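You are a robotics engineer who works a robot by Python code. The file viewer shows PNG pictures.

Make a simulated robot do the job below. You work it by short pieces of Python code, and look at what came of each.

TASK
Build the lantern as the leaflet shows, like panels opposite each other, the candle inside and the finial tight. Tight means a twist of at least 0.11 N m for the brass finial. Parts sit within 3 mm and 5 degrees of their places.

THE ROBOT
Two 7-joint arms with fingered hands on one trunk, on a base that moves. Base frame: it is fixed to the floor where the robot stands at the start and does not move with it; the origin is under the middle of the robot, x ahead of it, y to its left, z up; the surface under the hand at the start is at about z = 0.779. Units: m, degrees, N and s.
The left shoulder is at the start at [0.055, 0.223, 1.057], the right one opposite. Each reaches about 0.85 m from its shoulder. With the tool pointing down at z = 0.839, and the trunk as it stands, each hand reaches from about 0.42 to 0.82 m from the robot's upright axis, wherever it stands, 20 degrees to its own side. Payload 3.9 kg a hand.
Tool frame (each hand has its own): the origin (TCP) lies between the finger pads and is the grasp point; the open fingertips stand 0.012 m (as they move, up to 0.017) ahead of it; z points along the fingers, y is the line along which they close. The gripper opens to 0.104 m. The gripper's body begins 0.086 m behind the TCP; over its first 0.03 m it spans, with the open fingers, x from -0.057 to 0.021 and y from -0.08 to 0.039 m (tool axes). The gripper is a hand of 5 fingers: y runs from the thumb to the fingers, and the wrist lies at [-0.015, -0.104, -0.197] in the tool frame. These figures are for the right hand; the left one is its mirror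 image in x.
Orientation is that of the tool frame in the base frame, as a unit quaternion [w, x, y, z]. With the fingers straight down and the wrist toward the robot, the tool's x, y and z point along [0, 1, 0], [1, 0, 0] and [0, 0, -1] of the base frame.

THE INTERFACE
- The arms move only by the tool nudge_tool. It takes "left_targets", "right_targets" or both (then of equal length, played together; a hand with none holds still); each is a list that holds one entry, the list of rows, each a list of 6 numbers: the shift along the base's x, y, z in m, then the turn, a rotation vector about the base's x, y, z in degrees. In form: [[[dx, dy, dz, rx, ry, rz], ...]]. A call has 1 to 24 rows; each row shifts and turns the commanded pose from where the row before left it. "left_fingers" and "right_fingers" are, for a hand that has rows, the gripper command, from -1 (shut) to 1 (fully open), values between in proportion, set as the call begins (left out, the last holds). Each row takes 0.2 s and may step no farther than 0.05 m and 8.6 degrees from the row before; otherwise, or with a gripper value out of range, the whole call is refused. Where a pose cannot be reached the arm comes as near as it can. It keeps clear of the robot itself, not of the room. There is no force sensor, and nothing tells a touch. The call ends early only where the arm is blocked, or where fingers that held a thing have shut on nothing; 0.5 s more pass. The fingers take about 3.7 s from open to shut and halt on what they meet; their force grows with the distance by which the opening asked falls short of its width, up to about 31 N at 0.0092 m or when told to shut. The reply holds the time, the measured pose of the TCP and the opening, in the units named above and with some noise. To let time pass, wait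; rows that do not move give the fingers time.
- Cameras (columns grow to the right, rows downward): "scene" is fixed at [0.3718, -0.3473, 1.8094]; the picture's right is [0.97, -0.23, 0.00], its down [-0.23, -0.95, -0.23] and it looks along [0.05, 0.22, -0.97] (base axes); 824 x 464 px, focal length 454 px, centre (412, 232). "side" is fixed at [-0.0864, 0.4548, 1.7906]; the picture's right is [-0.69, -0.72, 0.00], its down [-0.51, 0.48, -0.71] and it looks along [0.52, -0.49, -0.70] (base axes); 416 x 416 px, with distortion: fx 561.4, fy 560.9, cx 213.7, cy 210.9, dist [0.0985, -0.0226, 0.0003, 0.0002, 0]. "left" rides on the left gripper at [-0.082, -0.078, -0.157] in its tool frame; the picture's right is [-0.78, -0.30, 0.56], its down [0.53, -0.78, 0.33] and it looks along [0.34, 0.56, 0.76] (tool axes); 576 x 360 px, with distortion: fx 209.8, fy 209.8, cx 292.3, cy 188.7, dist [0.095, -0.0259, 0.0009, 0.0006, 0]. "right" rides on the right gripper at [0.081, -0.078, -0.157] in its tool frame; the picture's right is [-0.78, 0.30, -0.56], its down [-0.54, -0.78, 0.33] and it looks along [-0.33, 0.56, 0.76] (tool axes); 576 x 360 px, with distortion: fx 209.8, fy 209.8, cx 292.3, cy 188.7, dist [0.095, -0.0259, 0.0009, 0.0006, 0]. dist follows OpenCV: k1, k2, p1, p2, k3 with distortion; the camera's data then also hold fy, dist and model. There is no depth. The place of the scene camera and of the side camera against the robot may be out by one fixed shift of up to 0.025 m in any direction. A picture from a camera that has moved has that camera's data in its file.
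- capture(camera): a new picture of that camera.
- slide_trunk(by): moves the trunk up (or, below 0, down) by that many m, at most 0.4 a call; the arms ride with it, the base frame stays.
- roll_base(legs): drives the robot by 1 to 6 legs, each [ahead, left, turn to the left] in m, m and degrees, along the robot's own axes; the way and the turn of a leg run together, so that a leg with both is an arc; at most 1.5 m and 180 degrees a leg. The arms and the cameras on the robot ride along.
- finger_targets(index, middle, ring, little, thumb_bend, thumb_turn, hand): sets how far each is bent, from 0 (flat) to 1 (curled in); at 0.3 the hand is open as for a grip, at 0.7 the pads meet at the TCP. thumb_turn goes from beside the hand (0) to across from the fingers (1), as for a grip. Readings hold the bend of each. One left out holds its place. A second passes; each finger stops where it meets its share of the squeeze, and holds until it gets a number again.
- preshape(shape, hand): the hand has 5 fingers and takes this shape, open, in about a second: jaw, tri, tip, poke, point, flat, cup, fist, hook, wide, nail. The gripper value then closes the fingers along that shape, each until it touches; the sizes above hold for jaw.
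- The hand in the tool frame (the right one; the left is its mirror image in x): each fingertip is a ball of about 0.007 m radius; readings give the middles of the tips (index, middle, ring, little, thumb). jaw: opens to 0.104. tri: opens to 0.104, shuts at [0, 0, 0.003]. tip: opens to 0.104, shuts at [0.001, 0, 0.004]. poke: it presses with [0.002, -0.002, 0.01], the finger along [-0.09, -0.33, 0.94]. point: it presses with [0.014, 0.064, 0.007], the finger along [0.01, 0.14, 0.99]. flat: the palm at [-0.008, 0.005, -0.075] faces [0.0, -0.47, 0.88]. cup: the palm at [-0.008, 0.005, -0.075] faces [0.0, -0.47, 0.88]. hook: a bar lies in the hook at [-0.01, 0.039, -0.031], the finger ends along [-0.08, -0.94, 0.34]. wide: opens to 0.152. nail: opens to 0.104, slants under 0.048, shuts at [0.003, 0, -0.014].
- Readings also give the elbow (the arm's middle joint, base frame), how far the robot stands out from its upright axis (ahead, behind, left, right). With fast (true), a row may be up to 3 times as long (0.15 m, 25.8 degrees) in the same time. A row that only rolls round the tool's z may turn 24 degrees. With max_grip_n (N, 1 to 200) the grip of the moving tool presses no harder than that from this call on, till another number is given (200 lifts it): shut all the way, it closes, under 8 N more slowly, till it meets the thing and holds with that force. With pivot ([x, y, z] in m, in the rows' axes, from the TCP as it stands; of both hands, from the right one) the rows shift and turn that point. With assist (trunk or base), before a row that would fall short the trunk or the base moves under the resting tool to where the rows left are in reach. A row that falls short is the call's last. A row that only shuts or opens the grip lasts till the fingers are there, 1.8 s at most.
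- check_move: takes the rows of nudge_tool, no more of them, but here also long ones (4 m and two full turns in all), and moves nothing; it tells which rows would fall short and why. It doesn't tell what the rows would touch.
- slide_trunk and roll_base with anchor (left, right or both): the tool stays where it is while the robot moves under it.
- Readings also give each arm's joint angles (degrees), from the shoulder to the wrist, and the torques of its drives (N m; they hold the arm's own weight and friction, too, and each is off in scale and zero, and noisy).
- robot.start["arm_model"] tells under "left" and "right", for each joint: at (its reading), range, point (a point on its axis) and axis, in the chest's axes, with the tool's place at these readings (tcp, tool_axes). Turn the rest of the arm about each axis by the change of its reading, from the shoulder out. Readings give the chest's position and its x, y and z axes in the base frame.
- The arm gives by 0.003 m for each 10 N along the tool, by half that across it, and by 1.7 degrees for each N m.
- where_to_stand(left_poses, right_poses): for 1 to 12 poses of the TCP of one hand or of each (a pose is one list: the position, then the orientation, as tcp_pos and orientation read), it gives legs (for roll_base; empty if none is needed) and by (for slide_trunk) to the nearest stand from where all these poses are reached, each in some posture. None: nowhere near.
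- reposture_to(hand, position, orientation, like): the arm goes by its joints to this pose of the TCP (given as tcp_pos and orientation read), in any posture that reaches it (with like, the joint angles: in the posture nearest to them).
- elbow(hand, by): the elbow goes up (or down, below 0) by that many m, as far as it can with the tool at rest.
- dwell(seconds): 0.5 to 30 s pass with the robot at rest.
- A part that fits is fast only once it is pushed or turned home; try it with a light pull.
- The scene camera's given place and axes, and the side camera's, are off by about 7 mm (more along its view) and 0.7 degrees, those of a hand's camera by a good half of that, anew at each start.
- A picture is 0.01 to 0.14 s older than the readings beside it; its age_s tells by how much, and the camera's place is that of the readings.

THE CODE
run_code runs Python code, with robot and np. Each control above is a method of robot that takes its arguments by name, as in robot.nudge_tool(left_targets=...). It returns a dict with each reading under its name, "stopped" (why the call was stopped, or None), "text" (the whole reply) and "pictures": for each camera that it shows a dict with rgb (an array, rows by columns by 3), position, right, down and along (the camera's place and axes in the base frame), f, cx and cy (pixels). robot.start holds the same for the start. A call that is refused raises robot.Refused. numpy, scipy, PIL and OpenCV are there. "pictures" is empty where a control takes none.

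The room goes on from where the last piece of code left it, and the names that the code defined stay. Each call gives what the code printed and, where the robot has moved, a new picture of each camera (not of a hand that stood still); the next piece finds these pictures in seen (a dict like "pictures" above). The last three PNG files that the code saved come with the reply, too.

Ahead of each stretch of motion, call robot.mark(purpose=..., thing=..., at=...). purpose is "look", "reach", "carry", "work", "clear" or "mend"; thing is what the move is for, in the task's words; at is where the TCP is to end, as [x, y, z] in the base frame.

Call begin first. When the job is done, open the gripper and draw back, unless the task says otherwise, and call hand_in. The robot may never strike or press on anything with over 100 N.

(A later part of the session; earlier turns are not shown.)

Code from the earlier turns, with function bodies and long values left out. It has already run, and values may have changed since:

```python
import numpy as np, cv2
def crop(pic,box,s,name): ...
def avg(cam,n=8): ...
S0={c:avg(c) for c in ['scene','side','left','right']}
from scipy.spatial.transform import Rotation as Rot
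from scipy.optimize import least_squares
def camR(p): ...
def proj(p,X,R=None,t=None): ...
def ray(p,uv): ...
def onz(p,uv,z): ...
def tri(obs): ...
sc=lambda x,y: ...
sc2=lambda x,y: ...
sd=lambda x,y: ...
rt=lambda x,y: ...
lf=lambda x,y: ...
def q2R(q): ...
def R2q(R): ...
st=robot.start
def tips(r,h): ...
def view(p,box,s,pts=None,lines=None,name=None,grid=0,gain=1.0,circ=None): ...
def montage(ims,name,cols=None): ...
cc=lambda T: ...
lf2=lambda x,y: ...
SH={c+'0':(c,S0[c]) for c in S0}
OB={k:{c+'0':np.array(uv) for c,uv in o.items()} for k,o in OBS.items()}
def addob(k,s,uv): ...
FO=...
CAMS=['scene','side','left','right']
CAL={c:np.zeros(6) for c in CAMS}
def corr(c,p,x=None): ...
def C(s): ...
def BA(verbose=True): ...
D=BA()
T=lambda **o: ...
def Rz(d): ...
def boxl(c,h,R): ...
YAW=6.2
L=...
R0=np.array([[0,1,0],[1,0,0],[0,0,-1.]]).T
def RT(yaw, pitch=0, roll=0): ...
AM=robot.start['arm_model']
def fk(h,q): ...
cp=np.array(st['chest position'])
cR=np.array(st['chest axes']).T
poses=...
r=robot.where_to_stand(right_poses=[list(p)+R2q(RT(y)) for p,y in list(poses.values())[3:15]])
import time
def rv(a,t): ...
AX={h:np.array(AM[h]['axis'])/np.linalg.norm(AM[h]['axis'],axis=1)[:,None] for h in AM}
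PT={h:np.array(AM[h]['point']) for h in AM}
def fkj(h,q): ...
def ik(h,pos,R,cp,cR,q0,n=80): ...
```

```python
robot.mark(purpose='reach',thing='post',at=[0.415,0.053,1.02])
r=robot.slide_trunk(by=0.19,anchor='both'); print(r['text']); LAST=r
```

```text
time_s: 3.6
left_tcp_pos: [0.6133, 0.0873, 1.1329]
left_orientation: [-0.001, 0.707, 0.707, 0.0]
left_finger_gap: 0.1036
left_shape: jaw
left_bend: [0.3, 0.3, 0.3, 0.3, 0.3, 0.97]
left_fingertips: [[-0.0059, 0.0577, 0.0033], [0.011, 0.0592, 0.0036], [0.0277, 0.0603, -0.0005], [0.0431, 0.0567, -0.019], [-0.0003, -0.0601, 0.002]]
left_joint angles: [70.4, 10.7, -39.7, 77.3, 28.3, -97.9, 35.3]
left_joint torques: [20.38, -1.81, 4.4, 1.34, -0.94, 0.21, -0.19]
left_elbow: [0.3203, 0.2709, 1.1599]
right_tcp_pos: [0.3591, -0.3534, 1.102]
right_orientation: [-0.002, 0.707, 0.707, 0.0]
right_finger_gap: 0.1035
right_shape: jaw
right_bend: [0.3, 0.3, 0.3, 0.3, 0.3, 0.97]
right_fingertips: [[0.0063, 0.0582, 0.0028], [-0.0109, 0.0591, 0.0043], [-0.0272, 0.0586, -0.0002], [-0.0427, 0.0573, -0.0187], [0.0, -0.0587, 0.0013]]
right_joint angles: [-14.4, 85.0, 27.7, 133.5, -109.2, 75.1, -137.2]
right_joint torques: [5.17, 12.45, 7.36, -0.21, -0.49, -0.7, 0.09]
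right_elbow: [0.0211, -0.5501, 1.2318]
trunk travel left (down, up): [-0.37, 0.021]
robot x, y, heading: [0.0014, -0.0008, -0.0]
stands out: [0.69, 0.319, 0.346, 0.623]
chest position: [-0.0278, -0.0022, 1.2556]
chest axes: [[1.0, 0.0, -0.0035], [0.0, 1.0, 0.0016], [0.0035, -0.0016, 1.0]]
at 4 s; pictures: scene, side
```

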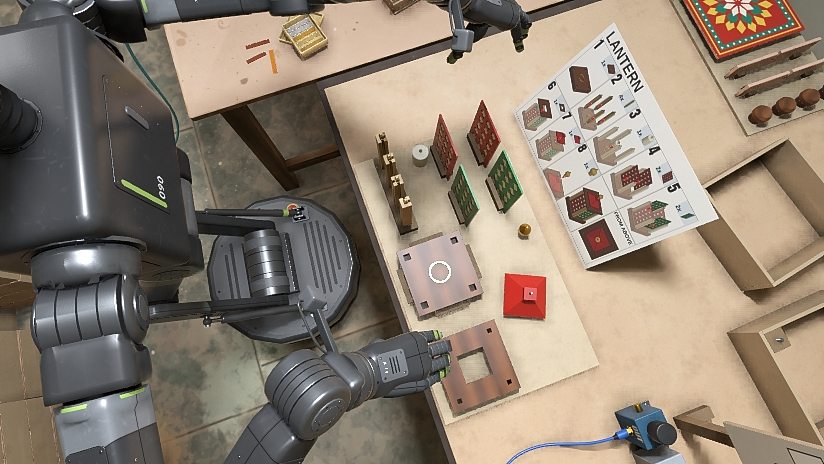

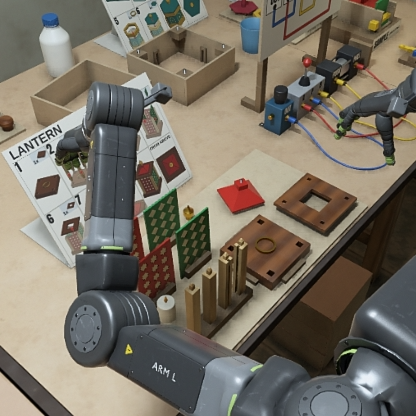

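```python
cp=np.array(LAST['chest position']); cR=np.array(LAST['chest axes']).T
print('base front',onz(C('scene0'),(361,262),0.15),onz(C('scene0'),(290,343),0.15))
print('box',[onz(C('side0'),u,0.3).round(2) for u in [(333,345),(380,283),(303,300)]],[onz(C('right0'),u,0.3).round(2) for u in [(216,274),(262,290)]])
LP={'p1':([.429,-.088,.945],6),'p4':([.415,.053,.945],6),'pp':([.523,-.158,.95],-84),'pm':([.535,-.268,.95],-84),'mm':([.423,-.281,.95],6),'mp':([.412,-.17,.95],6),
'cand':([.498,.054,.83],6),'cand2':([.473,-.219,.86],6),'cand3':([.473,-.219,.86],-84),'r2':([.646,.05,.925],6),'g2':([.659,-.07,.925],6),'g2up':([.659,-.07,1.11],6),'pan_n':([.418,-.225,1.11],6),'pan_f':([.529,-.213,1.11],6),'pan_f2':([.529,-.213,.95],6),'pan_l':([.467,-.164,1.11],-84),'pan_r':([.479,-.275,1.11],-84)}
RP={'vant':([.527,-.47,.97],65),'frame':([.545,-.42,.81],6),'frame2':([.5,-.478,.81],96),'roof':([.645,-.313,.84],-19),'roof2':([.645,-.313,.84],71),'finial':([.684,-.17,.81],30),'fin0':([.473,-.219,1.04],-50),'fin1':([.473,-.219,1.04],140)}
for dx,dy in [(.05,-.12),(.07,-.15)]:
    print('----',dx,dy)
    for h,PP,q0 in (('left',LP,[70,30,-50,90,50,-80,0]),('right',RP,[70,40,-50,90,50,-80,0])):
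      for k,(p,y) in PP.items():
        q,e=ik(h,p,RT(y),cp+[dx,dy,0],cR,q0); print(h,k,q.round(0),round(e,1),'elbow',(cp+[dx,dy,0]+cR@fkj(h,q)[2][3]).round(2))
```

```text
base front [ 0.2632 -0.0346  0.15  ] [-0.0436 -0.2587  0.15  ]
box [array([ 0.36, -0.44,  0.3 ]), array([ 0.4 , -0.74,  0.3 ]), array([ 0.52, -0.5 ,  0.3 ])] [array([ 0.41, -0.5 ,  0.3 ]), array([ 0.43, -0.72,  0.3 ])]
---- 0.05 -0.12
left p1 [  50.   22.  -74.  122.   19. -107.   83.] 0.0 elbow [0.3  0.21 1.06]
left p4 [ 41.  49. -62. 135.  23. -94.  76.] 0.0 elbow [0.21 0.34 1.09]
left pp [ 61.  18. -66.  82.  79. -66. -31.] 0.0 elbow [0.34 0.19 1.11]
left pm [ 65.  -0. -68.  63.  76. -64. -30.] 0.0 elbow [0.36 0.08 1.12]
left mm [  57.  -11.  -81.   91.   19. -108.   91.] 0.0 elbow [0.33 0.02 1.09]
left mp [  52.    7.  -78.  113.   17. -113.   88.] 0.0 elbow [0.32 0.12 1.06]
left cand [ 25.  36. -50. 107.  11. -75.  59.] 0.0 elbow [0.19 0.28 1.01]
left cand2 [ 36.  -4. -66.  87.  -4. -94.  71.] 0.0 elbow [0.26 0.06 1.  ]
left cand3 [ 51.  10. -69.  80.  66. -59. -27.] 0.0 elbow [0.32 0.14 1.05]
left r2 [ 55.  29. -59.  82.  30. -73.  52.] 0.0 elbow [0.31 0.25 1.1 ]
left g2 [ 61.  12. -65.  70.  26. -75.  59.] 0.0 elbow [0.35 0.15 1.1 ]
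left g2up [ 88.  16. -76.  75.  51. -85.  62.] 0.0 elbow [0.38 0.18 1.25]
left pan_n [109.  -2. -96. 106.  72. -93. 113.] 0.0 elbow [0.37 0.07 1.36]
left pan_f [ 98.   2. -90.  88.  61. -92.  92.] 0.0 elbow [0.39 0.09 1.3 ]
left pan_f2 [ 63.   0. -78.  85.  25. -94.  82.] 0.0 elbow [0.35 0.08 1.11]
left pan_l [ 81.  22. -69.  98.  91. -72. -11.] 0.0 elbow [0.37 0.21 1.21]
left pan_r [ 83.   4. -72.  81.  86. -70.  -9.] 0.0 elbow [0.39 0.11 1.22]
right vant [ 45.  59. -39.  83.  97. -74. -55.] 0.0 elbow [ 0.2  -0.62  1.14]
right frame [ 28.  49. -46.  92.  35. -49.  33.] 0.0 elbow [ 0.18 -0.58  1.06]
right frame2 [  41.   44.  -41.   55.   94.  -85. -102.] 0.0 elbow [ 0.23 -0.56  1.08]
right roof [ 45.  23. -52.  73.  15. -70.  60.] 0.0 elbow [ 0.29 -0.46  1.05]
right roof2 [ 55.  19. -40.  37.  78. -69. -73.] 0.0 elbow [ 0.33 -0.44  1.09]
right finial [ 54.   6. -56.  41.  48. -43.  -3.] 0.0 elbow [ 0.33 -0.36  1.07]
right fin0 [ 100.   21. -104.  112.   71. -105.  139.] 0.0 elbow [ 0.37 -0.44  1.3 ]
right fin1 [ 76.  29. -71.  80. 113. -99. -85.] 0.0 elbow [ 0.35 -0.49  1.19]
---- 0.07 -0.15
left p1 [  47.   27.  -72.  128.   17. -108.   82.] 0.0 elbow [0.3  0.21 1.05]
left p4 [ 35.  57. -58. 140.  23. -91.  75.] 0.0 elbow [0.2  0.34 1.1 ]
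left pp [ 60.  24. -66.  89.  79. -67. -29.] 0.0 elbow [0.35 0.19 1.11]
left pm [ 64.   7. -69.  74.  75. -64. -26.] 0.0 elbow [0.38 0.09 1.12]
left mm [  52.   -7.  -79.  100.   14. -113.   89.] 0.0 elbow [0.34 0.01 1.06]
left mp [  51.   12.  -78.  121.   17. -115.   89.] 0.0 elbow [0.33 0.12 1.05]
left cand [ 22.  42. -48. 112.  12. -73.  60.] 0.0 elbow [0.19 0.28 1.02]
left cand2 [ 30.  -0. -62.  96.  -8. -96.  67.] 0.0 elbow [0.25 0.05 0.98]
left cand3 [ 48.  17. -69.  88.  65. -60. -25.] 0.0 elbow [0.32 0.15 1.05]
left r2 [ 53.  35. -58.  89.  31. -73.  52.] 0.0 elbow [0.31 0.25 1.1 ]
left g2 [ 58.  19. -64.  79.  26. -77.  59.] 0.0 elbow [0.35 0.16 1.1 ]
left g2up [ 88.  23. -78.  84.  53. -85.  64.] 0.0 elbow [0.39 0.18 1.25]
left pan_n [111.   2. -97. 114.  74. -93. 118.] 0.0 elbow [0.39 0.07 1.37]
left pan_f [100.   7. -92.  97.  63. -92.  96.] 0.0 elbow [0.4  0.09 1.31]
left pan_f2 [ 62.   6. -78.  95.  25. -98.  83.] 0.0 elbow [0.37 0.09 1.1 ]
left pan_l [ 80.  28. -68. 105.  92. -72. -10.] 0.0 elbow [0.37 0.21 1.21]
left pan_r [ 83.  10. -72.  90.  87. -70.  -6.] 0.0 elbow [0.4  0.11 1.22]
right vant [ 43.  61. -40.  91.  96. -71. -49.] 0.0 elbow [ 0.21 -0.65  1.14]
right frame [ 26.  48. -47.  98.  29. -52.  39.] 0.0 elbow [ 0.19 -0.61  1.06]
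right frame2 [ 36.  47. -42.  66.  95. -80. -95.] 0.0 elbow [ 0.23 -0.6   1.07]
right roof [ 43.  21. -53.  78.  13. -74.  63.] 0.0 elbow [ 0.3  -0.48  1.04]
right roof2 [ 52.  22. -45.  50.  79. -67. -64.] 0.0 elbow [ 0.33 -0.48  1.07]
right finial [ 53.   6. -59.  47.  43. -45.   6.] 0.0 elbow [ 0.35 -0.39  1.07]
right fin0 [ 103.   15. -106.  112.   76. -104.  145.] 0.0 elbow [ 0.4  -0.44  1.32]
right fin1 [ 76.  27. -71.  85. 113. -96. -80.] 0.0 elbow [ 0.37 -0.51  1.19]
at 4 s; pictures: none, as the robot has not moved
```

```python
robot.mark(purpose='reach',thing='post',at=[0.415,0.053,1.02])
r=robot.roll_base(legs=[[0.04,-0.12,0]],anchor='left'); print(r['text']); LAST=r
cp=np.array(LAST['chest position']); cR=np.array(LAST['chest axes']).T
SH['right1']=('right',avg('right',4))
qv,e=ik('right',[.527,-.47,.97],RT(65),cp,cR,[70,40,-50,90,50,-80,0]); print(qv,e)
q0=np.array(LAST['right_joint angles'])
for t in np.linspace(0,1,11):
    P_,R_,pts,_=fkj('right',q0+(qv-q0)*t); print(round(t,1),(cp+cR@P_).round(3),(cp+cR@pts[5]).round(2))
```

```text
time_s: 6.9
left_tcp_pos: [0.613, 0.0893, 1.1329]
left_orientation: [-0.001, 0.706, 0.708, 0.0]
left_finger_gap: 0.1036
left_shape: jaw
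left_bend: [0.3, 0.3, 0.3, 0.3, 0.3, 0.97]
left_fingertips: [[-0.0059, 0.0577, 0.0033], [0.011, 0.0592, 0.0036], [0.0277, 0.0603, -0.0005], [0.0431, 0.0567, -0.019], [-0.0003, -0.0601, 0.002]]
left_joint angles: [62.8, 26.7, -30.9, 92.9, 35.6, -101.8, 29.5]
left_joint torques: [18.57, -0.17, 4.13, 1.01, -0.96, 0.22, -0.15]
left_elbow: [0.3206, 0.2395, 1.135]
right_tcp_pos: [0.3984, -0.4738, 1.1037]
right_orientation: [-0.001, 0.706, 0.708, 0.0]
right_finger_gap: 0.1035
right_shape: jaw
right_bend: [0.3, 0.3, 0.3, 0.3, 0.3, 0.97]
right_fingertips: [[0.0063, 0.0582, 0.0028], [-0.0109, 0.0591, 0.0043], [-0.0272, 0.0586, -0.0002], [-0.0427, 0.0573, -0.0187], [0.0, -0.0587, 0.0013]]
right_joint angles: [-14.4, 85.0, 27.7, 133.4, -109.1, 75.1, -137.4]
right_joint torques: [4.56, 11.24, 7.4, -0.59, -0.73, -0.5, -0.01]
right_elbow: [0.0616, -0.6685, 1.2332]
trunk travel left (down, up): [-0.369, 0.022]
robot x, y, heading: [0.0382, -0.1235, 0.2]
stands out: [0.649, 0.319, 0.438, 0.621]
chest position: [0.0099, -0.1218, 1.255]
chest axes: [[1.0, 0.0, -0.0031], [0.0, 1.0, 0.0005], [0.0031, -0.0005, 1.0]]
[ 47.2369  56.9479 -40.0839  79.3985  96.469  -75.2682 -56.0219] 1.2462608919630107e-13
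0.0 [ 0.396 -0.472  1.105] [ 0.29 -0.49  1.3 ]
0.1 [ 0.406 -0.396  1.128] [ 0.31 -0.51  1.29]
0.2 [ 0.43  -0.355  1.197] [ 0.33 -0.53  1.28]
0.3 [ 0.472 -0.371  1.278] [ 0.34 -0.55  1.27]
0.4 [ 0.526 -0.439  1.329] [ 0.36 -0.57  1.25]
0.5 [ 0.581 -0.531  1.323] [ 0.38 -0.58  1.23]
0.6 [ 0.622 -0.608  1.256] [ 0.4  -0.59  1.21]
0.7 [ 0.639 -0.638  1.152] [ 0.43 -0.59  1.2 ]
0.8 [ 0.625 -0.613  1.049] [ 0.45 -0.58  1.18]
0.9 [ 0.584 -0.547  0.983] [ 0.47 -0.58  1.17]
1.0 [ 0.527 -0.47   0.97 ] [ 0.5  -0.57  1.17]
at 7 s; pictures: scene, right, side
```

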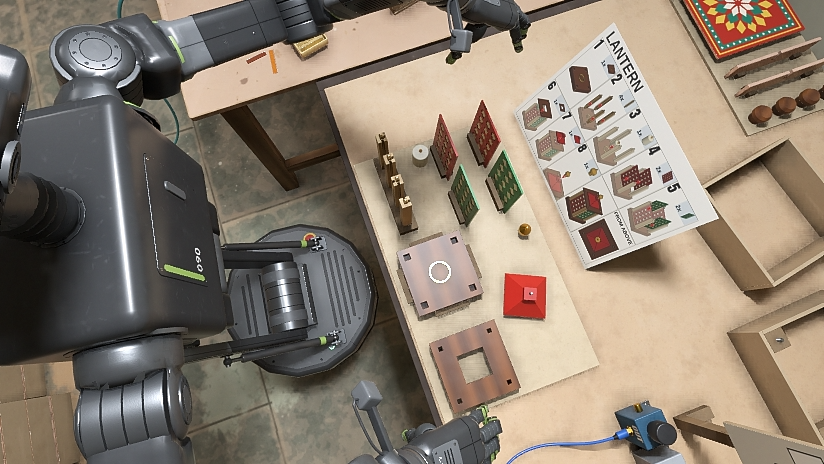

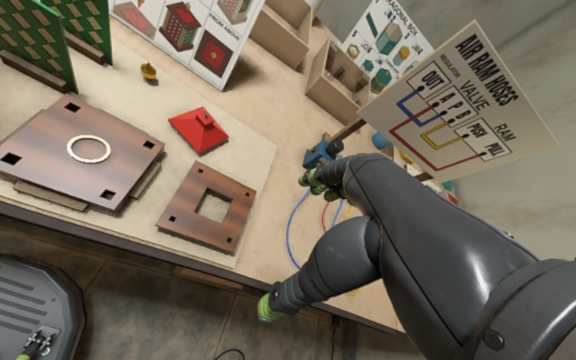

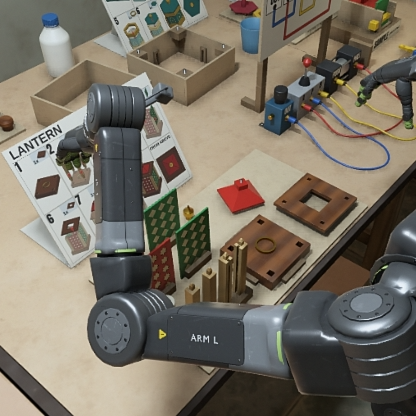

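```python
def tcpR(r,h): return np.array(r[h+'_tcp_pos']),q2R(r[h+'_orientation'])
TC={}
for h in('left','right'):
    p_,R_=tcpR(st,h); TC[h]=(R_.T@(S0[h]['position']-p_),R_.T@camR(S0[h])); print(TC[h])
def vcam(h,p,R):
    q=dict(S0[h]); q['position']=p+R@TC[h][0]; q['right'],q['down'],q['along']=(R@TC[h][1]).T; return corr(h,q)
print('sign',T(scene0=(725,422),right0=(503,59),right1=(477,21)))
LANT=np.array([np.r_[D[k][:2],z] for k in['h_mm','h_pm','h_pp','h_mp'] for z in(.82,.98)])
for yaw,pitch,roll in [(65,0,0),(45,0,0),(45,0,20),(30,0,30),(45,-30,20),(60,-30,0),(60,-30,20),(70,-40,0),(30,-20,40),(20,0,30)]:
    R=RT(yaw,pitch,roll); p=np.array([.42,-.5,1.10])-R@TC['right'][0]
    U=proj(vcam('right',p,R),LANT)
    print((yaw,pitch,roll),p.round(3),U.min(0).round(),U.max(0).round())
    for qs in (q0,[70,40,-50,90,50,-80,0]):
        q,e=ik('right',p,R,cp,cR,qs)
        path=np.array([cp+cR@fkj('right',q0+(q-q0)*t)[0] for t in np.linspace(0,1,21)]); d=path[-1]-path[0]; tt=np.clip((path-path[0])@d/(d@d),0,1)
        print('    ',q.round(),round(e,1),'dev',np.linalg.norm(path-path[0]-np.outer(tt,d),axis=1).max().round(2))
```

```text
(array([-0.0811, -0.0768, -0.1572]), array([[-0.7748,  0.5353,  0.3363],
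       [-0.2972, -0.7779,  0.5536],
       [ 0.558 ,  0.329 ,  0.7618]]))
(array([ 0.0806, -0.078 , -0.1572]), array([[-0.7747, -0.5364, -0.3347],
       [ 0.2972, -0.7762,  0.556 ],
       [-0.5581,  0.3312,  0.7608]]))
sign (array([ 0.7167, -0.5308,  1.2366]), [array([2.1, 7.6]), array([3.2, 5.3]), array([ -8.8, -10.9])])
(65, 0, 0) [ 0.526 -0.463  0.943] [ 172. -105.] [309. 129.]
     [ -66.  114.   78.   75.  -38.   67. -172.] 399.9 dev 0.03
     [ 44.  55. -39.  79.  95. -73. -57.] 0.0 dev 0.29
(45, 0, 0) [ 0.532 -0.502  0.943] [  53. -129.] [230.  96.]
     [ -66.  110.   70.   77.  -43.   53. -172.] 337.4 dev 0.02
     [ 38.  60. -35.  83.  89. -64. -40.] 0.0 dev 0.28
(45, 0, 20) [ 0.491 -0.46   0.925] [ 99. -33.] [263. 162.]
     [ -66.  111.   67.   77.  -29.   61. -172.] 338.3 dev 0.01
     [ 34.  55. -31.  78.  99. -74. -37.] 0.0 dev 0.29
(30, 0, 30) [ 0.483 -0.453  0.924] [39. 16.] [237. 200.]
     [ -66.  108.   61.   81.  -23.   53. -172.] 303.9 dev 0.01
     [ 24.  55. -20.  81.  99. -70. -22.] 0.0 dev 0.28
(45, -30, 20) [ 0.545 -0.406  0.987] [ 78. 107.] [224. 282.]
     [ -66.  109.   76.   80.   -8.   59. -172.] 418.5 dev 0.03
     [ 27.  39.  -4.  76. 102. -75. -51.] 0.0 dev 0.32
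(60, -30, 0) [ 0.563 -0.414  1.003] [41. 41.] [218. 226.]
     [ -66.  109.   83.   80.  -16.   61. -172.] 445.0 dev 0.02
     [ 30.  41.  -7.  78. 100. -73. -63.] 0.0 dev 0.32
(60, -30, 20) [ 0.517 -0.377  0.987] [159. 126.] [275. 273.]
     [ -66.  111.   79.   83.  -10.   65. -172.] 417.8 dev 0.02
     [ 32.  40. -12.  73. 109. -84. -58.] 0.0 dev 0.32
(70, -40, 0) [ 0.551 -0.376  1.03 ] [ 39. 116.] [228. 286.]
     [  40.   26.    7.   65.  -87.   92. -172.] 281.6 dev 0.09
     [ 31.  36.  -4.  76. 107. -81. -70.] 0.0 dev 0.33
(30, -20, 40) [ 0.515 -0.4    0.965] [ 96. 136.] [247. 295.]
     [  24.   33.    5.   75.  -86.   82. -172.] 143.4 dev 0.07
     [ 21.  40.  -3.  77. 103. -75. -32.] 0.0 dev 0.31
(20, 0, 30) [ 0.49  -0.465  0.924] [-41.  20.] [209. 217.]
     [ -66.  106.   58.   84.  -24.   44. -172.] 280.5 dev 0.02
     [ 19.  56. -16.  85.  95. -64. -14.] 0.0 dev 0.27
at 7 s; pictures: none, as the robot has not moved
```

```python
SH['scene1']=('scene',avg('scene',4)); SH['side1']=('side',avg('side',4))
montage([view(C('right0'),(330,40,560,230),3.5,grid=20),view(C('right1'),(290,0,570,200),3.5,grid=20),view(C('scene1'),(590,380,824,464),3.5,grid=20),view(C('side1'),(230,0,380,150),4,grid=20)],'a.png',2)
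```

```text
at 7 s; pictures: a.png
```

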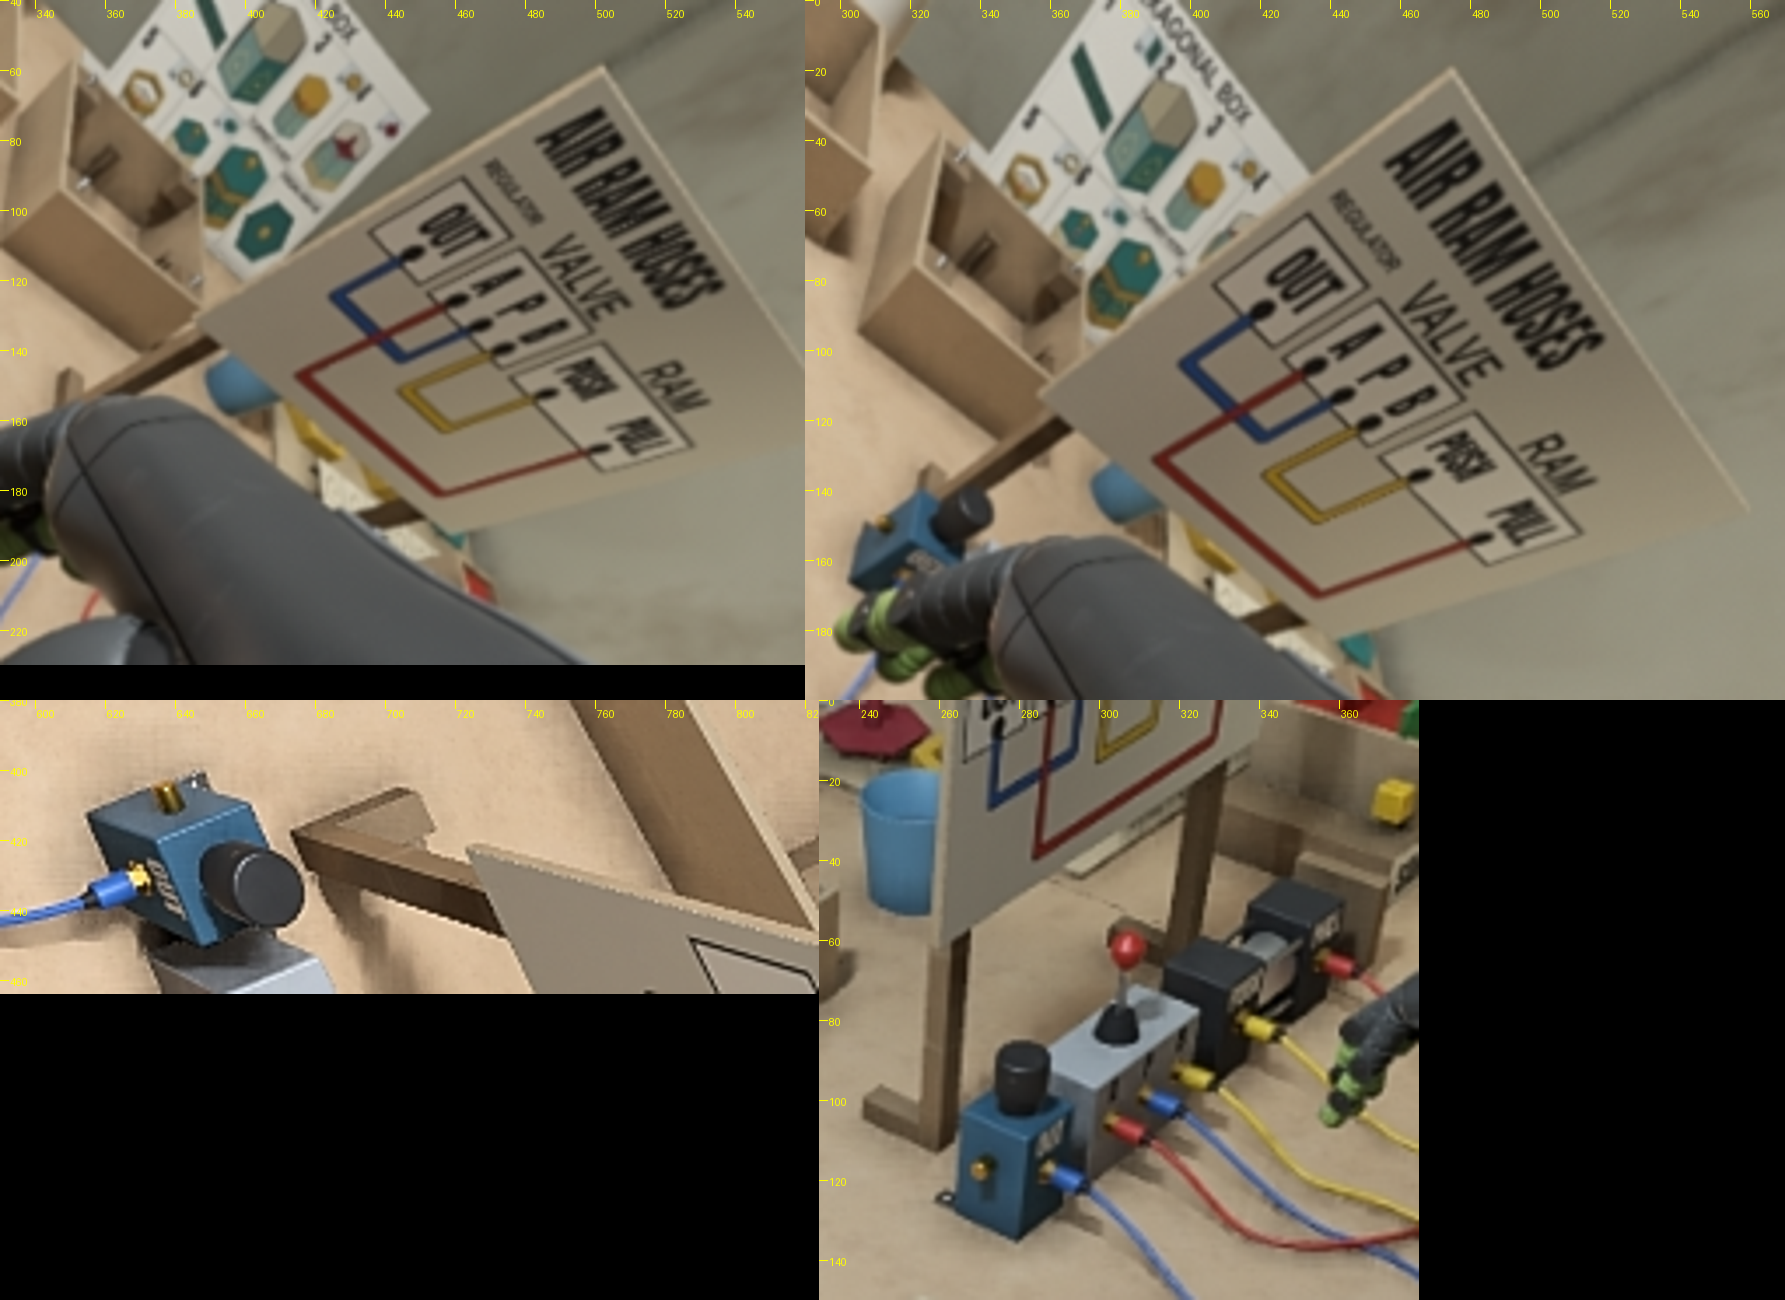

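```python
print('sign',T(scene1=(723.5,422),right0=(386,132),right1=(357,113),side1=(260,61)))
Rv=RT(50,-25,10); pv=np.array([.41,-.52,1.09])-Rv@TC['right'][0]
U=proj(vcam('right',pv,Rv),LANT); print(pv,U.min(0),U.max(0), pv+np.array(LAST['right_fingertips'])@Rv.T)
qv,e=ik('right',pv,Rv,cp,cR,[70,40,-50,90,50,-80,0]); print(qv,e)
robot.mark(purpose='look',thing='lantern base',at=list(pv))
try:
    r=robot.reposture_to(hand='right',position=list(pv),orientation=R2q(Rv),like=list(qv)); print(r['text']); LAST=r
except robot.Refused as ex: print('refused',ex)
```

```text
sign (array([ 0.8678, -0.6083,  0.9739]), [array([-0.4,  1.4]), array([-0.2, -1. ]), array([0.4, 0.2]), array([-0.1,  0.4])])
[ 0.5412 -0.4447  0.97  ] [82.1062 31.09  ] [226.7431 211.0586] [[ 0.5705 -0.3994  0.9931]
 [ 0.585  -0.4081  0.9894]
 [ 0.5971 -0.4198  0.9907]
 [ 0.6063 -0.4376  1.0042]
 [ 0.5072 -0.4849  0.944 ]]
[ 26.0167  44.2861  -6.3935  76.4243 100.0077 -73.2877 -56.5929] 2.2496256019935909e-13
time_s: 12.7
left_tcp_pos: [0.6135, 0.0893, 1.1329]
left_orientation: [-0.001, 0.707, 0.707, 0.0]
left_finger_gap: 0.1036
left_shape: jaw
left_bend: [0.3, 0.3, 0.3, 0.3, 0.3, 0.97]
left_fingertips: [[-0.0059, 0.0577, 0.0033], [0.011, 0.0592, 0.0036], [0.0277, 0.0603, -0.0005], [0.0431, 0.0567, -0.019], [-0.0003, -0.0601, 0.002]]
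left_joint angles: [62.8, 26.8, -30.9, 93.0, 35.7, -101.9, 29.5]
left_joint torques: [18.18, 0.83, 4.7, 1.18, -0.84, 0.27, -0.16]
left_elbow: [0.3211, 0.2431, 1.1336]
right_tcp_pos: [0.5418, -0.4454, 0.9694]
right_orientation: [-0.007, 0.316, 0.92, 0.233]
right_finger_gap: 0.1036
right_shape: jaw
right_bend: [0.3, 0.3, 0.3, 0.3, 0.3, 0.97]
right_fingertips: [[0.0063, 0.0582, 0.0028], [-0.0109, 0.0591, 0.0043], [-0.0272, 0.0586, -0.0002], [-0.0427, 0.0573, -0.0187], [0.0, -0.0587, 0.0013]]
right_joint angles: [25.1, 43.8, -4.8, 77.5, 99.1, -73.7, -56.0]
right_joint torques: [9.67, 10.34, 5.99, 5.51, 1.06, 0.28, -0.06]
right_elbow: [0.169, -0.5691, 1.0476]
trunk travel left (down, up): [-0.369, 0.022]
robot x, y, heading: [0.0382, -0.1235, 0.2]
stands out: [0.649, 0.319, 0.438, 0.551]
chest position: [0.0112, -0.1221, 1.2553]
chest axes: [[1.0, 0.0, -0.004], [0.0, 1.0, 0.0008], [0.004, -0.0008, 1.0]]
at 13 s; pictures: scene, right, side
```

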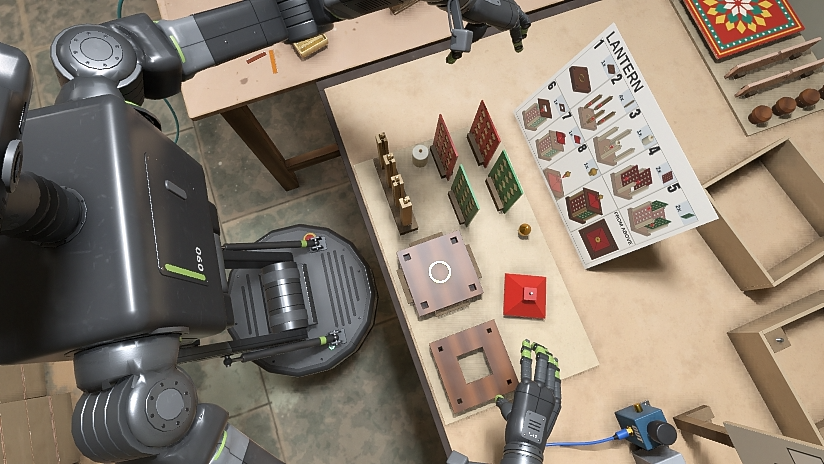

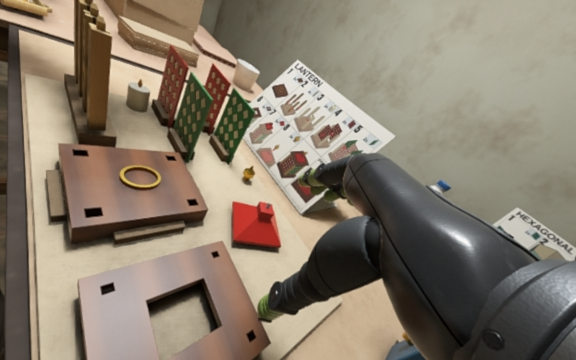

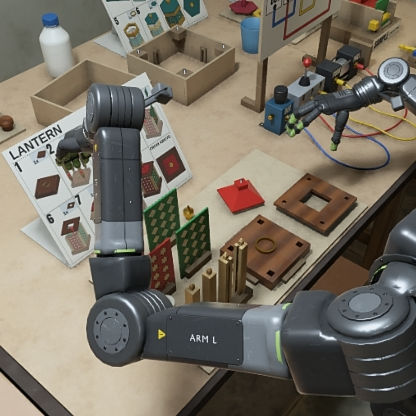

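```python
import itertools
from scipy.ndimage import map_coordinates, gaussian_filter
SH['right2']=('right',avg('right',8)); SH['scene2']=('scene',avg('scene',6)); SH['side2']=('side',avg('side',6))
TR2=tips(LAST,'right')
M=dict(bx=.4732,by=-.2193,bz=.820,byaw=6.3,bh=.074,hs=.0557,hh=.007,tz=.791,
 fx=.4955,fy=-.427,fz=.8157,fyaw=6.2,fh=.074,fc=.029,fhh=.0045,ft=.012,
 pw=.010,ptop=.965,plen=.149,panw=.0495,pant=.002,panh=.148,
 rx=.644,ry=-.313,rz=.8035,ryaw=-19.,rh=.0455)
for k in['p1','p2','p3','p4']: M.update({k+'x':D[k][0],k+'y':D[k][1],k+'yaw':6.2,k+'a':0.,k+'b':0.,k+'dz':0.})
for k in['r1','r2','g1','g2']:
    c=(D[k+'a']+D[k+'b'])/2; M.update({k+'x':c[0],k+'y':c[1],k+'yaw':6.2,k+'a':0.,k+'b':2.,k+'dz':0.})
def oR(m,k): return rv((0,0,1),np.radians(m[k+'yaw']))@rv((1,0,0),np.radians(m[k+'a']))@rv((0,1,0),np.radians(m[k+'b']))
def otop(m,k): return np.array([m[k+'x'],m[k+'y'],(m['ptop'] if k[0]=='p' else m['tz']+m['panh'])+m[k+'dz']])
SG=np.array(list(itertools.product([-1,1],repeat=3))); EI=[(i,j) for i in range(8) for j in range(i+1,8) if (SG[i]!=SG[j]).sum()==1]
def boxe(c,h,R,sel=None):
    V=c+(SG*h)@R.T; out=[]
    for i,j in EI:
        s=(SG[i]+SG[j])//2
        if sel and not sel(s): continue
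        out.append((V[i],V[j],[R[:,a]*s[a] for a in range(3) if s[a]]))
    return out
def sqe(c,h,R):
    V=[c+R@np.array([a*h,b*h,0]) for a,b in((1,1),(-1,1),(-1,-1),(1,-1))]
    return [(V[i],V[(i+1)%4],[R[:,2]]) for i in range(4)]
CN={'pp':(1,1),'mp':(-1,1),'pm':(1,-1),'mm':(-1,-1)}
def hole(k,m=None):
    m=m or M; return np.array([m['bx'],m['by'],m['bz']])+rv((0,0,1),np.radians(m['byaw']))@np.r_[CN[k],0]*m['hs']
def geom(m,k):
    if k=='base':
        R=rv((0,0,1),np.radians(m['byaw'])); t=m['bz']-m['tz']; B=(np.array([m['bx'],m['by'],m['bz']-t/2]),np.array([m['bh'],m['bh'],t/2]),R)
        E=boxe(*B,sel=lambda s:s[2]==1)
        for c in CN: E+=sqe(hole(c,m),m['hh'],R)
    elif k=='frame':
        R=rv((0,0,1),np.radians(m['fyaw']))@rv((1,0,0),np.radians(m.get('fa',0)))@rv((0,1,0),np.radians(m.get('fb',0))); c=np.array([m['fx'],m['fy'],m['fz']]); B=(c-R[:,2]*m['ft']/2,np.array([m['fh'],m['fh'],m['ft']/2]),R)
        E=boxe(*B,sel=lambda s:s[2]==1)+sqe(c,m['fc'],R)
        for a in CN.values(): E+=sqe(c+R@np.r_[a,0]*m['hs'],m['fhh'],R)
    elif k=='roof':
        R=rv((0,0,1),np.radians(m['ryaw']))@rv((1,0,0),np.radians(m.get('ra',0)))@rv((0,1,0),np.radians(m.get('rb',0))); c=np.array([m['rx'],m['ry'],m['rz']]); B=(c-R[:,2]*.001,np.array([m['rh'],m['rh'],.001]),R); E=sqe(c,m['rh'],R)
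    elif k[0]=='p':
        R=oR(m,k); B=(otop(m,k)-R[:,2]*m['plen']/2,np.array([m['pw'],m['pw'],m['plen']/2]),R); E=boxe(*B,sel=lambda s:s[2]>=0 or m.get(k+'bot',0))
    else:
        R=oR(m,k); B=(otop(m,k)-R[:,2]*m['panh']/2,np.array([m['pant'],m['panw'],m['panh']/2]),R); E=boxe(*B,sel=lambda s:s[2]>=0 or m.get(k+'bot',0))
    return B,E
def hidden(o,X,boxes):
    H=np.zeros(len(X),bool)
    for c,h,R in boxes:
        a=(o-c)@R; d=(X-o)@R; d[np.abs(d)<1e-9]=1e-9
        t1=(-h-a)/d;t2=(h-a)/d; tn=np.minimum(t1,t2).max(1); tf=np.maximum(t1,t2).min(1)
        H|=(tn<tf)&(tn<1)&(tf>0)
    return H
HM={'right':[(294,170),(345,148),(380,148),(576,240),(576,360),(400,360),(372,286),(320,306),(262,326),(252,300),(300,258),(318,222),(345,210),(296,196)],
    'left':[(293,168),(238,143),(200,143),(0,235),(0,360),(175,360),(214,280),(265,298),(322,320),(335,295),(285,255),(266,215),(240,205),(290,192)]}
MASK={}
def inpoly(U,poly):
    m=np.zeros((500,900),np.uint8); cv2.fillPoly(m,[np.array(poly,np.int32)],1)
    I=np.clip(U.astype(int),0,[899,499]); return m[I[:,1],I[:,0]]>0
DP={}
def CS(s,cal=None,dp=None):
    c,p=SH[s]; dp=DP.get(s,np.zeros(6)) if dp is None else dp
    return corr(c,p,(CAL[c] if cal is None else cal)+dp)
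def match(s,m,objs,occ,rng=2.5,step=2.0,thr=5):
    p=CS(s); Rc=camR(p); o=p['position']; img=p['rgb'].astype(float); Hh,Ww=img.shape[:2]; out=[]
    GB={k:geom(m,k) for k in set(objs)|set(occ)}
    for k in objs:
        others=[(B[0],B[1]+.0015,B[2]) for kk,(B,_) in GB.items() if kk!=k]
        vis=[(ei,a,b) for ei,(a,b,ns) in enumerate(GB[k][1]) if max(n@(o-a) for n in ns)>0 and min((a-o)@p['along'],(b-o)@p['along'])>.03]
        dense={ei:proj(p,np.linspace(a,b,120),Rc) for ei,a,b in vis}
        for ei,a,b in vis:
            L=np.linalg.norm(dense[ei][0]-dense[ei][-1])
            if L<3.2 or L>1500: continue
            t=np.linspace(1.5/L,1-1.5/L,max(1,int((L-3)/step)+1)) if L>5 else np.array([.5])
            X=a+np.outer(t,b-a); U=proj(p,X,Rc); dU=proj(p,X+(b-a)*1e-3,Rc)-U; n=np.c_[-dU[:,1],dU[:,0]]; n/=np.linalg.norm(n,axis=1)[:,None]
            Xc=(X-o)@Rc
            ok=(U[:,0]>4)&(U[:,0]<Ww-4)&(U[:,1]>4)&(U[:,1]<Hh-4)&~hidden(o,X,others)&(np.hypot(Xc[:,0],Xc[:,1])<1.7*Xc[:,2])
            for ej in dense:
                if ej!=ei: ok&=np.linalg.norm(U[:,None]-dense[ej][None],axis=2).min(1)>1.3
            for poly in MASK.get(s,[HM[SH[s][0]]] if SH[s][0] in HM else []): ok&=~inpoly(U,poly)
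            if not ok.any(): continue
            t,U,n=t[ok],U[ok],n[ok]; ds=np.arange(-rng-.75,rng+.76,.25)
            G=U[:,None]+ds[None,:,None]*n[:,None]; tg=np.c_[n[:,1],-n[:,0]][:,None]
            prof=np.mean([np.stack([map_coordinates(img[...,c],[(G+w*tg)[...,1]-.5,(G+w*tg)[...,0]-.5],order=1) for c in range(3)],-1) for w in(-.6,0,.6)],0)
            g=np.linalg.norm(prof[:,4:]-prof[:,:-4],axis=2); g=gaussian_filter(g,(0,1.2),mode='nearest'); dd=ds[2:-2]
            for i in range(len(t)):
                gi=g[i]; pk=[j for j in range(1,len(gi)-1) if gi[j]>=gi[j-1] and gi[j]>gi[j+1] and gi[j]>thr]
                if not pk: continue
                j=max(pk,key=lambda j:gi[j]*np.exp(-.5*(dd[j]/(rng*.6))**2))
                d=dd[j]+.25*.5*(gi[j-1]-gi[j+1])/(gi[j-1]-2*gi[j]+gi[j+1])
                out.append((k,ei,t[i],U[i]+d*n[i],n[i],min(1,gi[j]/20)))
    return out
def isang(k): return k.endswith('yaw') or k[-1] in 'ab'
def fit(m,shots,objs,free,occ=(),cal=(),dps=(),rngs=(3,2,1.5),prior=None,fo=True,quiet=False):
    m=dict(m); m0=dict(m); prior=prior or {}
    for rng in rngs:
        MT={s:match(s,m,objs,occ,rng) for s in shots}; MT={s:v for s,v in MT.items() if v}
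        offs={};n=0
        for k in objs: offs[k]=n; n+=len(geom(m,k)[1])
        AR={s:(np.array([offs[a[0]]+a[1] for a in v]),)+tuple(np.array([a[i] for a in v]) for i in(2,3,4,5)) for s,v in MT.items()}
        nf=len(free); sc_=np.array([.3 if isang(k) else .001 for k in free]+[.001]*(6*len(cal)+6*len(dps)))
        def f(x,split=False):
            x=x*sc_; mm=dict(m); mm.update(zip(free,x[:nf])); E=[e for k in objs for e in geom(mm,k)[1]]; A=np.array([e[0] for e in E]);B=np.array([e[1] for e in E])
            cl={c:x[nf+6*i:nf+6*i+6] for i,c in enumerate(cal)}; o=nf+6*len(cal); dp={s:x[o+6*i:o+6*i+6] for i,s in enumerate(dps)}
            r=[];Q={}
            for s,(I,t,U,nn,w) in AR.items():
                Q[s]=CS(s,cl.get(SH[s][0]),dp.get(s)); r.append(((proj(Q[s],A[I]+t[:,None]*(B[I]-A[I]))-U)*nn).sum(1)*w/.4)
            if split: return r
            r=[np.sign(a)*np.sqrt(np.log1p(a*a))*.6 for a in r]
            if cal and fo:
                for s,Xf,uv in FO:
                    if SH[s][0] in cl: r.append((proj(CS(s,cl[SH[s][0]],np.zeros(6)),Xf)[0]-uv)/.7)
            for c in cl: r.append(cl[c]/np.r_[[.003 if c in HM else .015]*3,[.008]*3])
            for s in dp: r.append(dp[s]/np.r_[[.0005]*3,[.002]*3])
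            r.append(np.array([(mm[k]-m0[k])/prior.get(k,10 if isang(k) else .02) for k in free]))
            return np.concatenate(r)
        x0=np.concatenate([[m[k] for k in free]]+[CAL[c] for c in cal]+[DP.get(s,np.zeros(6)) for s in dps])/sc_
        so=least_squares(lambda d:f(x0+d),np.zeros(len(x0)),method='lm',max_nfev=12*len(x0),diff_step=None); x=(x0+so.x)*sc_
        m.update(zip(free,x[:nf]))
        for i,c in enumerate(cal): CAL[c]=x[nf+6*i:nf+6*i+6]
        for i,s in enumerate(dps): DP[s]=x[nf+6*len(cal)+6*i:][:6]
    sg=np.sqrt(np.diag(np.linalg.pinv(so.jac.T@so.jac)))*sc_
    if not quiet:
        print({s:(len(a),round(float(np.median(np.abs(a))*.4),2)) for s,a in zip(AR,f(x/sc_,True))})
        print('; '.join(f"{k} {m[k]:.2f}±{g:.2f}" if isang(k) else f"{k} {m[k]*1000:.1f}±{g*1000:.1f}" for k,g in zip(free,sg)))
        for c in cal: print(c,CAL[c][:3]*1000,np.degrees(CAL[c][3:]))
        for s in dps: print(s,DP[s][:3]*1000,np.degrees(DP[s][3:]))
    return m
def wl(m,objs,s=None):
    o=CS(s)['position'] if s else None
    return [(a,b) for k in objs for a,b,ns in geom(m,k)[1] if o is None or max(n@(o-a) for n in ns)>0]
ALL=['base','frame','roof','p1','p2','p3','p4','r1','r2','g1','g2']
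MASK['side0']=[[(60,80),(140,80),(136,250),(155,310),(150,335),(245,416),(60,416)],[(308,230),(416,180),(416,270),(315,265)]]
view(CS('right2'),(20,0,300,360),4,lines=wl(M,ALL,'right2'),name='a.png')
montage([view(CS('scene2'),(485,330,575,420),8,circ=cc(TR2),grid=10),view(CS('side2'),(275,85,365,175),8,circ=cc(TR2),grid=10)],'b.png')
```

```text
at 13 s; pictures: a.png, b.png
```

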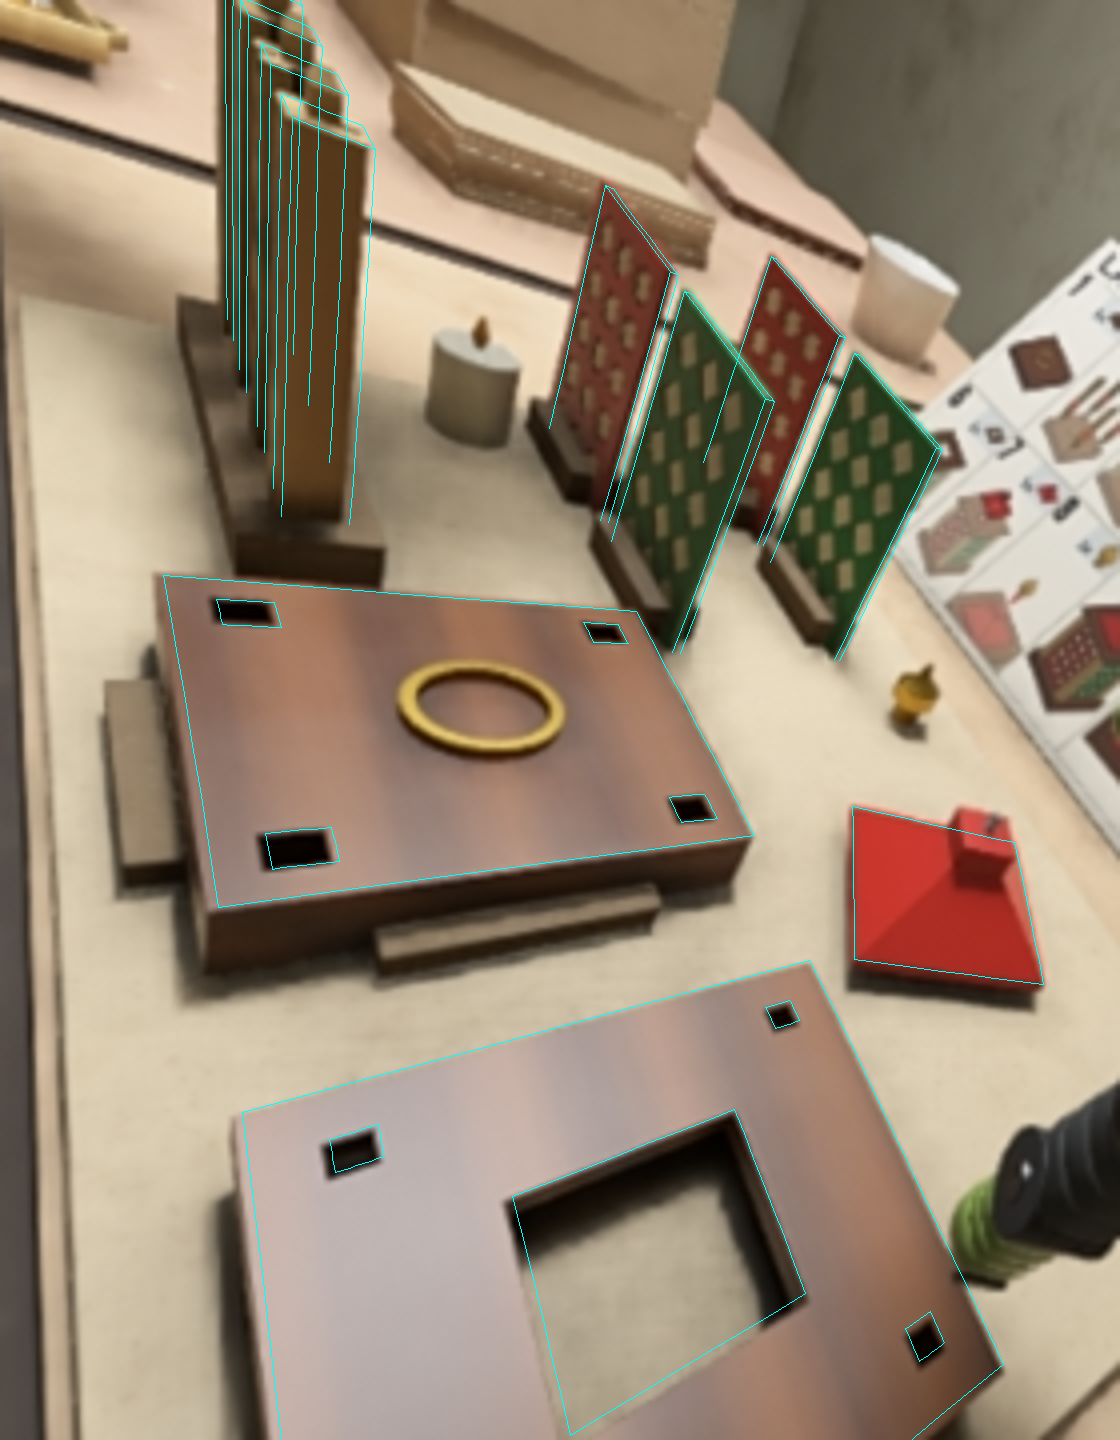

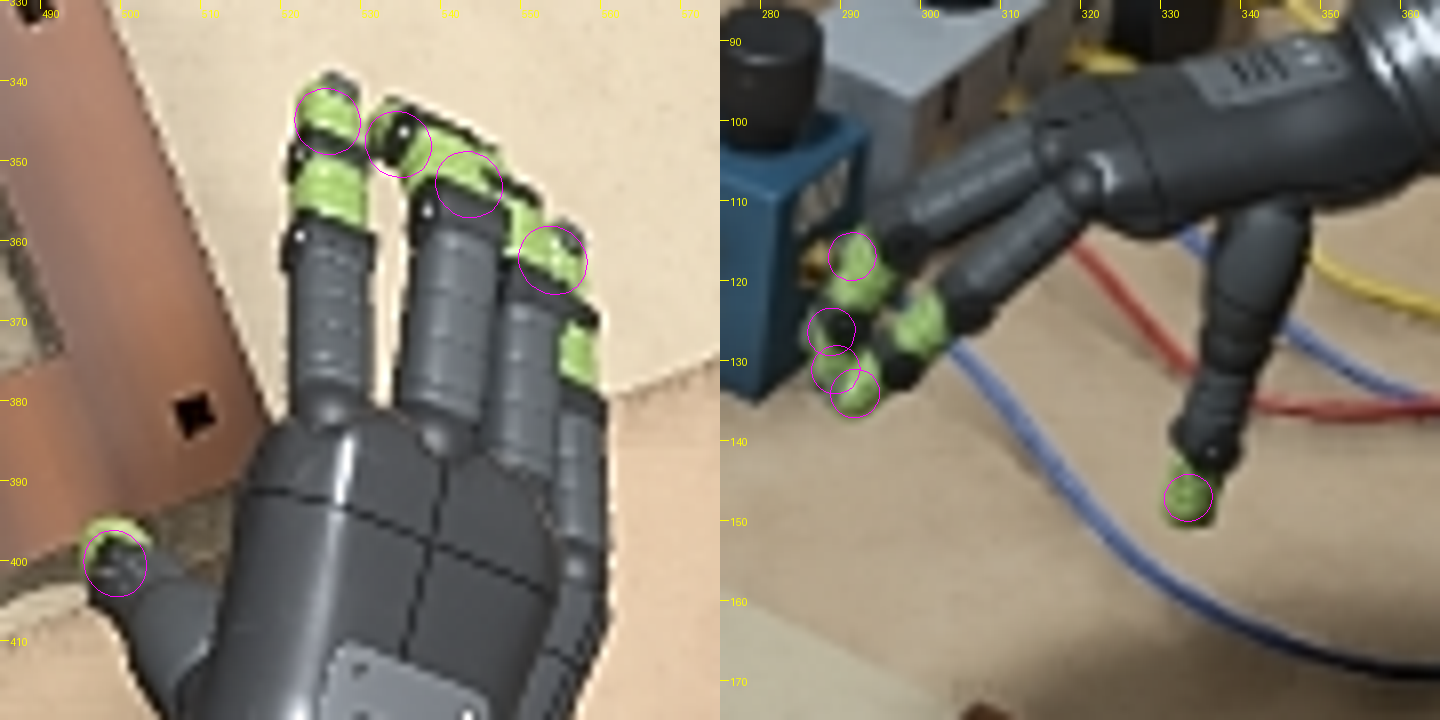

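```python
FO+=[('scene2',TR2[0],(526.1,344.3)),('scene2',TR2[4],(499.3,399.2)),('side2',TR2[4],(333.6,147.0)),('side2',TR2[0],(291.8,134.0)),('side2',TR2[3],(291.8,117.0))]
free=['bx','by','bz','byaw','bh','hs','hh','fx','fy','fz','fyaw','fh','fc','fhh','pw','ptop','panw','pant','panh','rx','ry','rz','ryaw','rh']
for k in['p1','p2','p3','p4']: free+=[k+'x',k+'y',k+'yaw',k+'a',k+'b']
for k in['r1','r2','g1','g2']: free+=[k+'x',k+'y',k+'yaw',k+'b']
t0=time.time()
M=fit(M,['scene1','side0','left0','right0','right1','right2'],ALL,free,cal=CAMS,dps=['left0','right0','right1','right2'],rngs=(2.5,1.5))
print(time.time()-t0)
view(CS('right2'),(20,0,300,360),4,lines=wl(M,ALL,'right2'),name='a.png')
view(CS('scene1'),(360,90,560,430),4.5,lines=wl(M,ALL,'scene1'),name='b.png')
```

```text
{'scene1': (851, 0.15), 'side0': (794, 0.15), 'left0': (415, 0.09), 'right0': (949, 0.18), 'right1': (662, 0.12), 'right2': (1347, 0.22)}
bx 472.7±0.5; by -220.6±0.4; bz 819.5±0.7; byaw 6.07±0.09; bh 74.8±0.1; hs 55.9±0.1; hh 6.9±0.1; fx 494.9±0.5; fy -428.7±0.4; fz 815.1±0.7; fyaw 6.08±0.09; fh 74.8±0.1; fc 29.9±0.1; fhh 4.5±0.1; pw 9.6±0.0; ptop 963.2±0.6; panw 50.1±0.1; pant 2.1±0.0; panh 147.7±0.6; rx 643.9±0.6; ry -314.0±0.5; rz 804.5±0.8; ryaw -18.88±0.26; rh 45.8±0.1; p1x 428.4±0.5; p1y -89.2±0.4; p1yaw 2.72±0.80; p1a -0.27±0.19; p1b 0.29±0.14; p2x 424.1±0.5; p2y -41.2±0.5; p2yaw 7.36±0.63; p2a 0.62±0.20; p2b -0.26±0.16; p3x 419.1±0.5; p3y 6.8±0.5; p3yaw 7.98±0.52; p3a -0.02±0.33; p3b 0.01±0.14; p4x 413.6±0.6; p4y 54.3±0.6; p4yaw 9.06±0.94; p4a 0.46±0.36; p4b 0.01±0.17; r1x 551.7±0.5; r1y 37.9±0.5; r1yaw 7.16±0.17; r1b 2.08±0.17; r2x 646.0±0.6; r2y 48.7±0.6; r2yaw 6.35±0.23; r2b 2.43±0.27; g1x 564.5±0.4; g1y -80.4±0.4; g1yaw 6.11±0.12; g1b 2.68±0.15; g2x 658.9±0.5; g2y -70.4±0.5; g2yaw 6.12±0.17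; g2b 2.80±0.19
scene [ 3.2138 -9.0912 -1.7891] [-0.1166  0.2622  0.2479]
side [-14.039   -2.9734   7.0944] [ 0.0165 -0.0308  0.0371]
left [ 1.3369 -0.751   1.326 ] [-0.2582 -0.2345  0.0712]
right [-1.9967 -3.8032  3.6709] [ 0.0848 -0.3579 -0.2983]
left0 [0.1983 0.0061 0.2066] [-0.0332  0.0058 -0.0287]
right0 [ 0.028  -0.3074 -0.1392] [-0.0029  0.0022  0.0634]
right1 [ 0.2849  0.2954 -0.1235] [-0.0933  0.0731 -0.0497]
right2 [-0.1076  0.0672  0.2549] [ 0.0696 -0.036  -0.0299]
41.17674255371094
at 13 s; pictures: a.png, b.png
```

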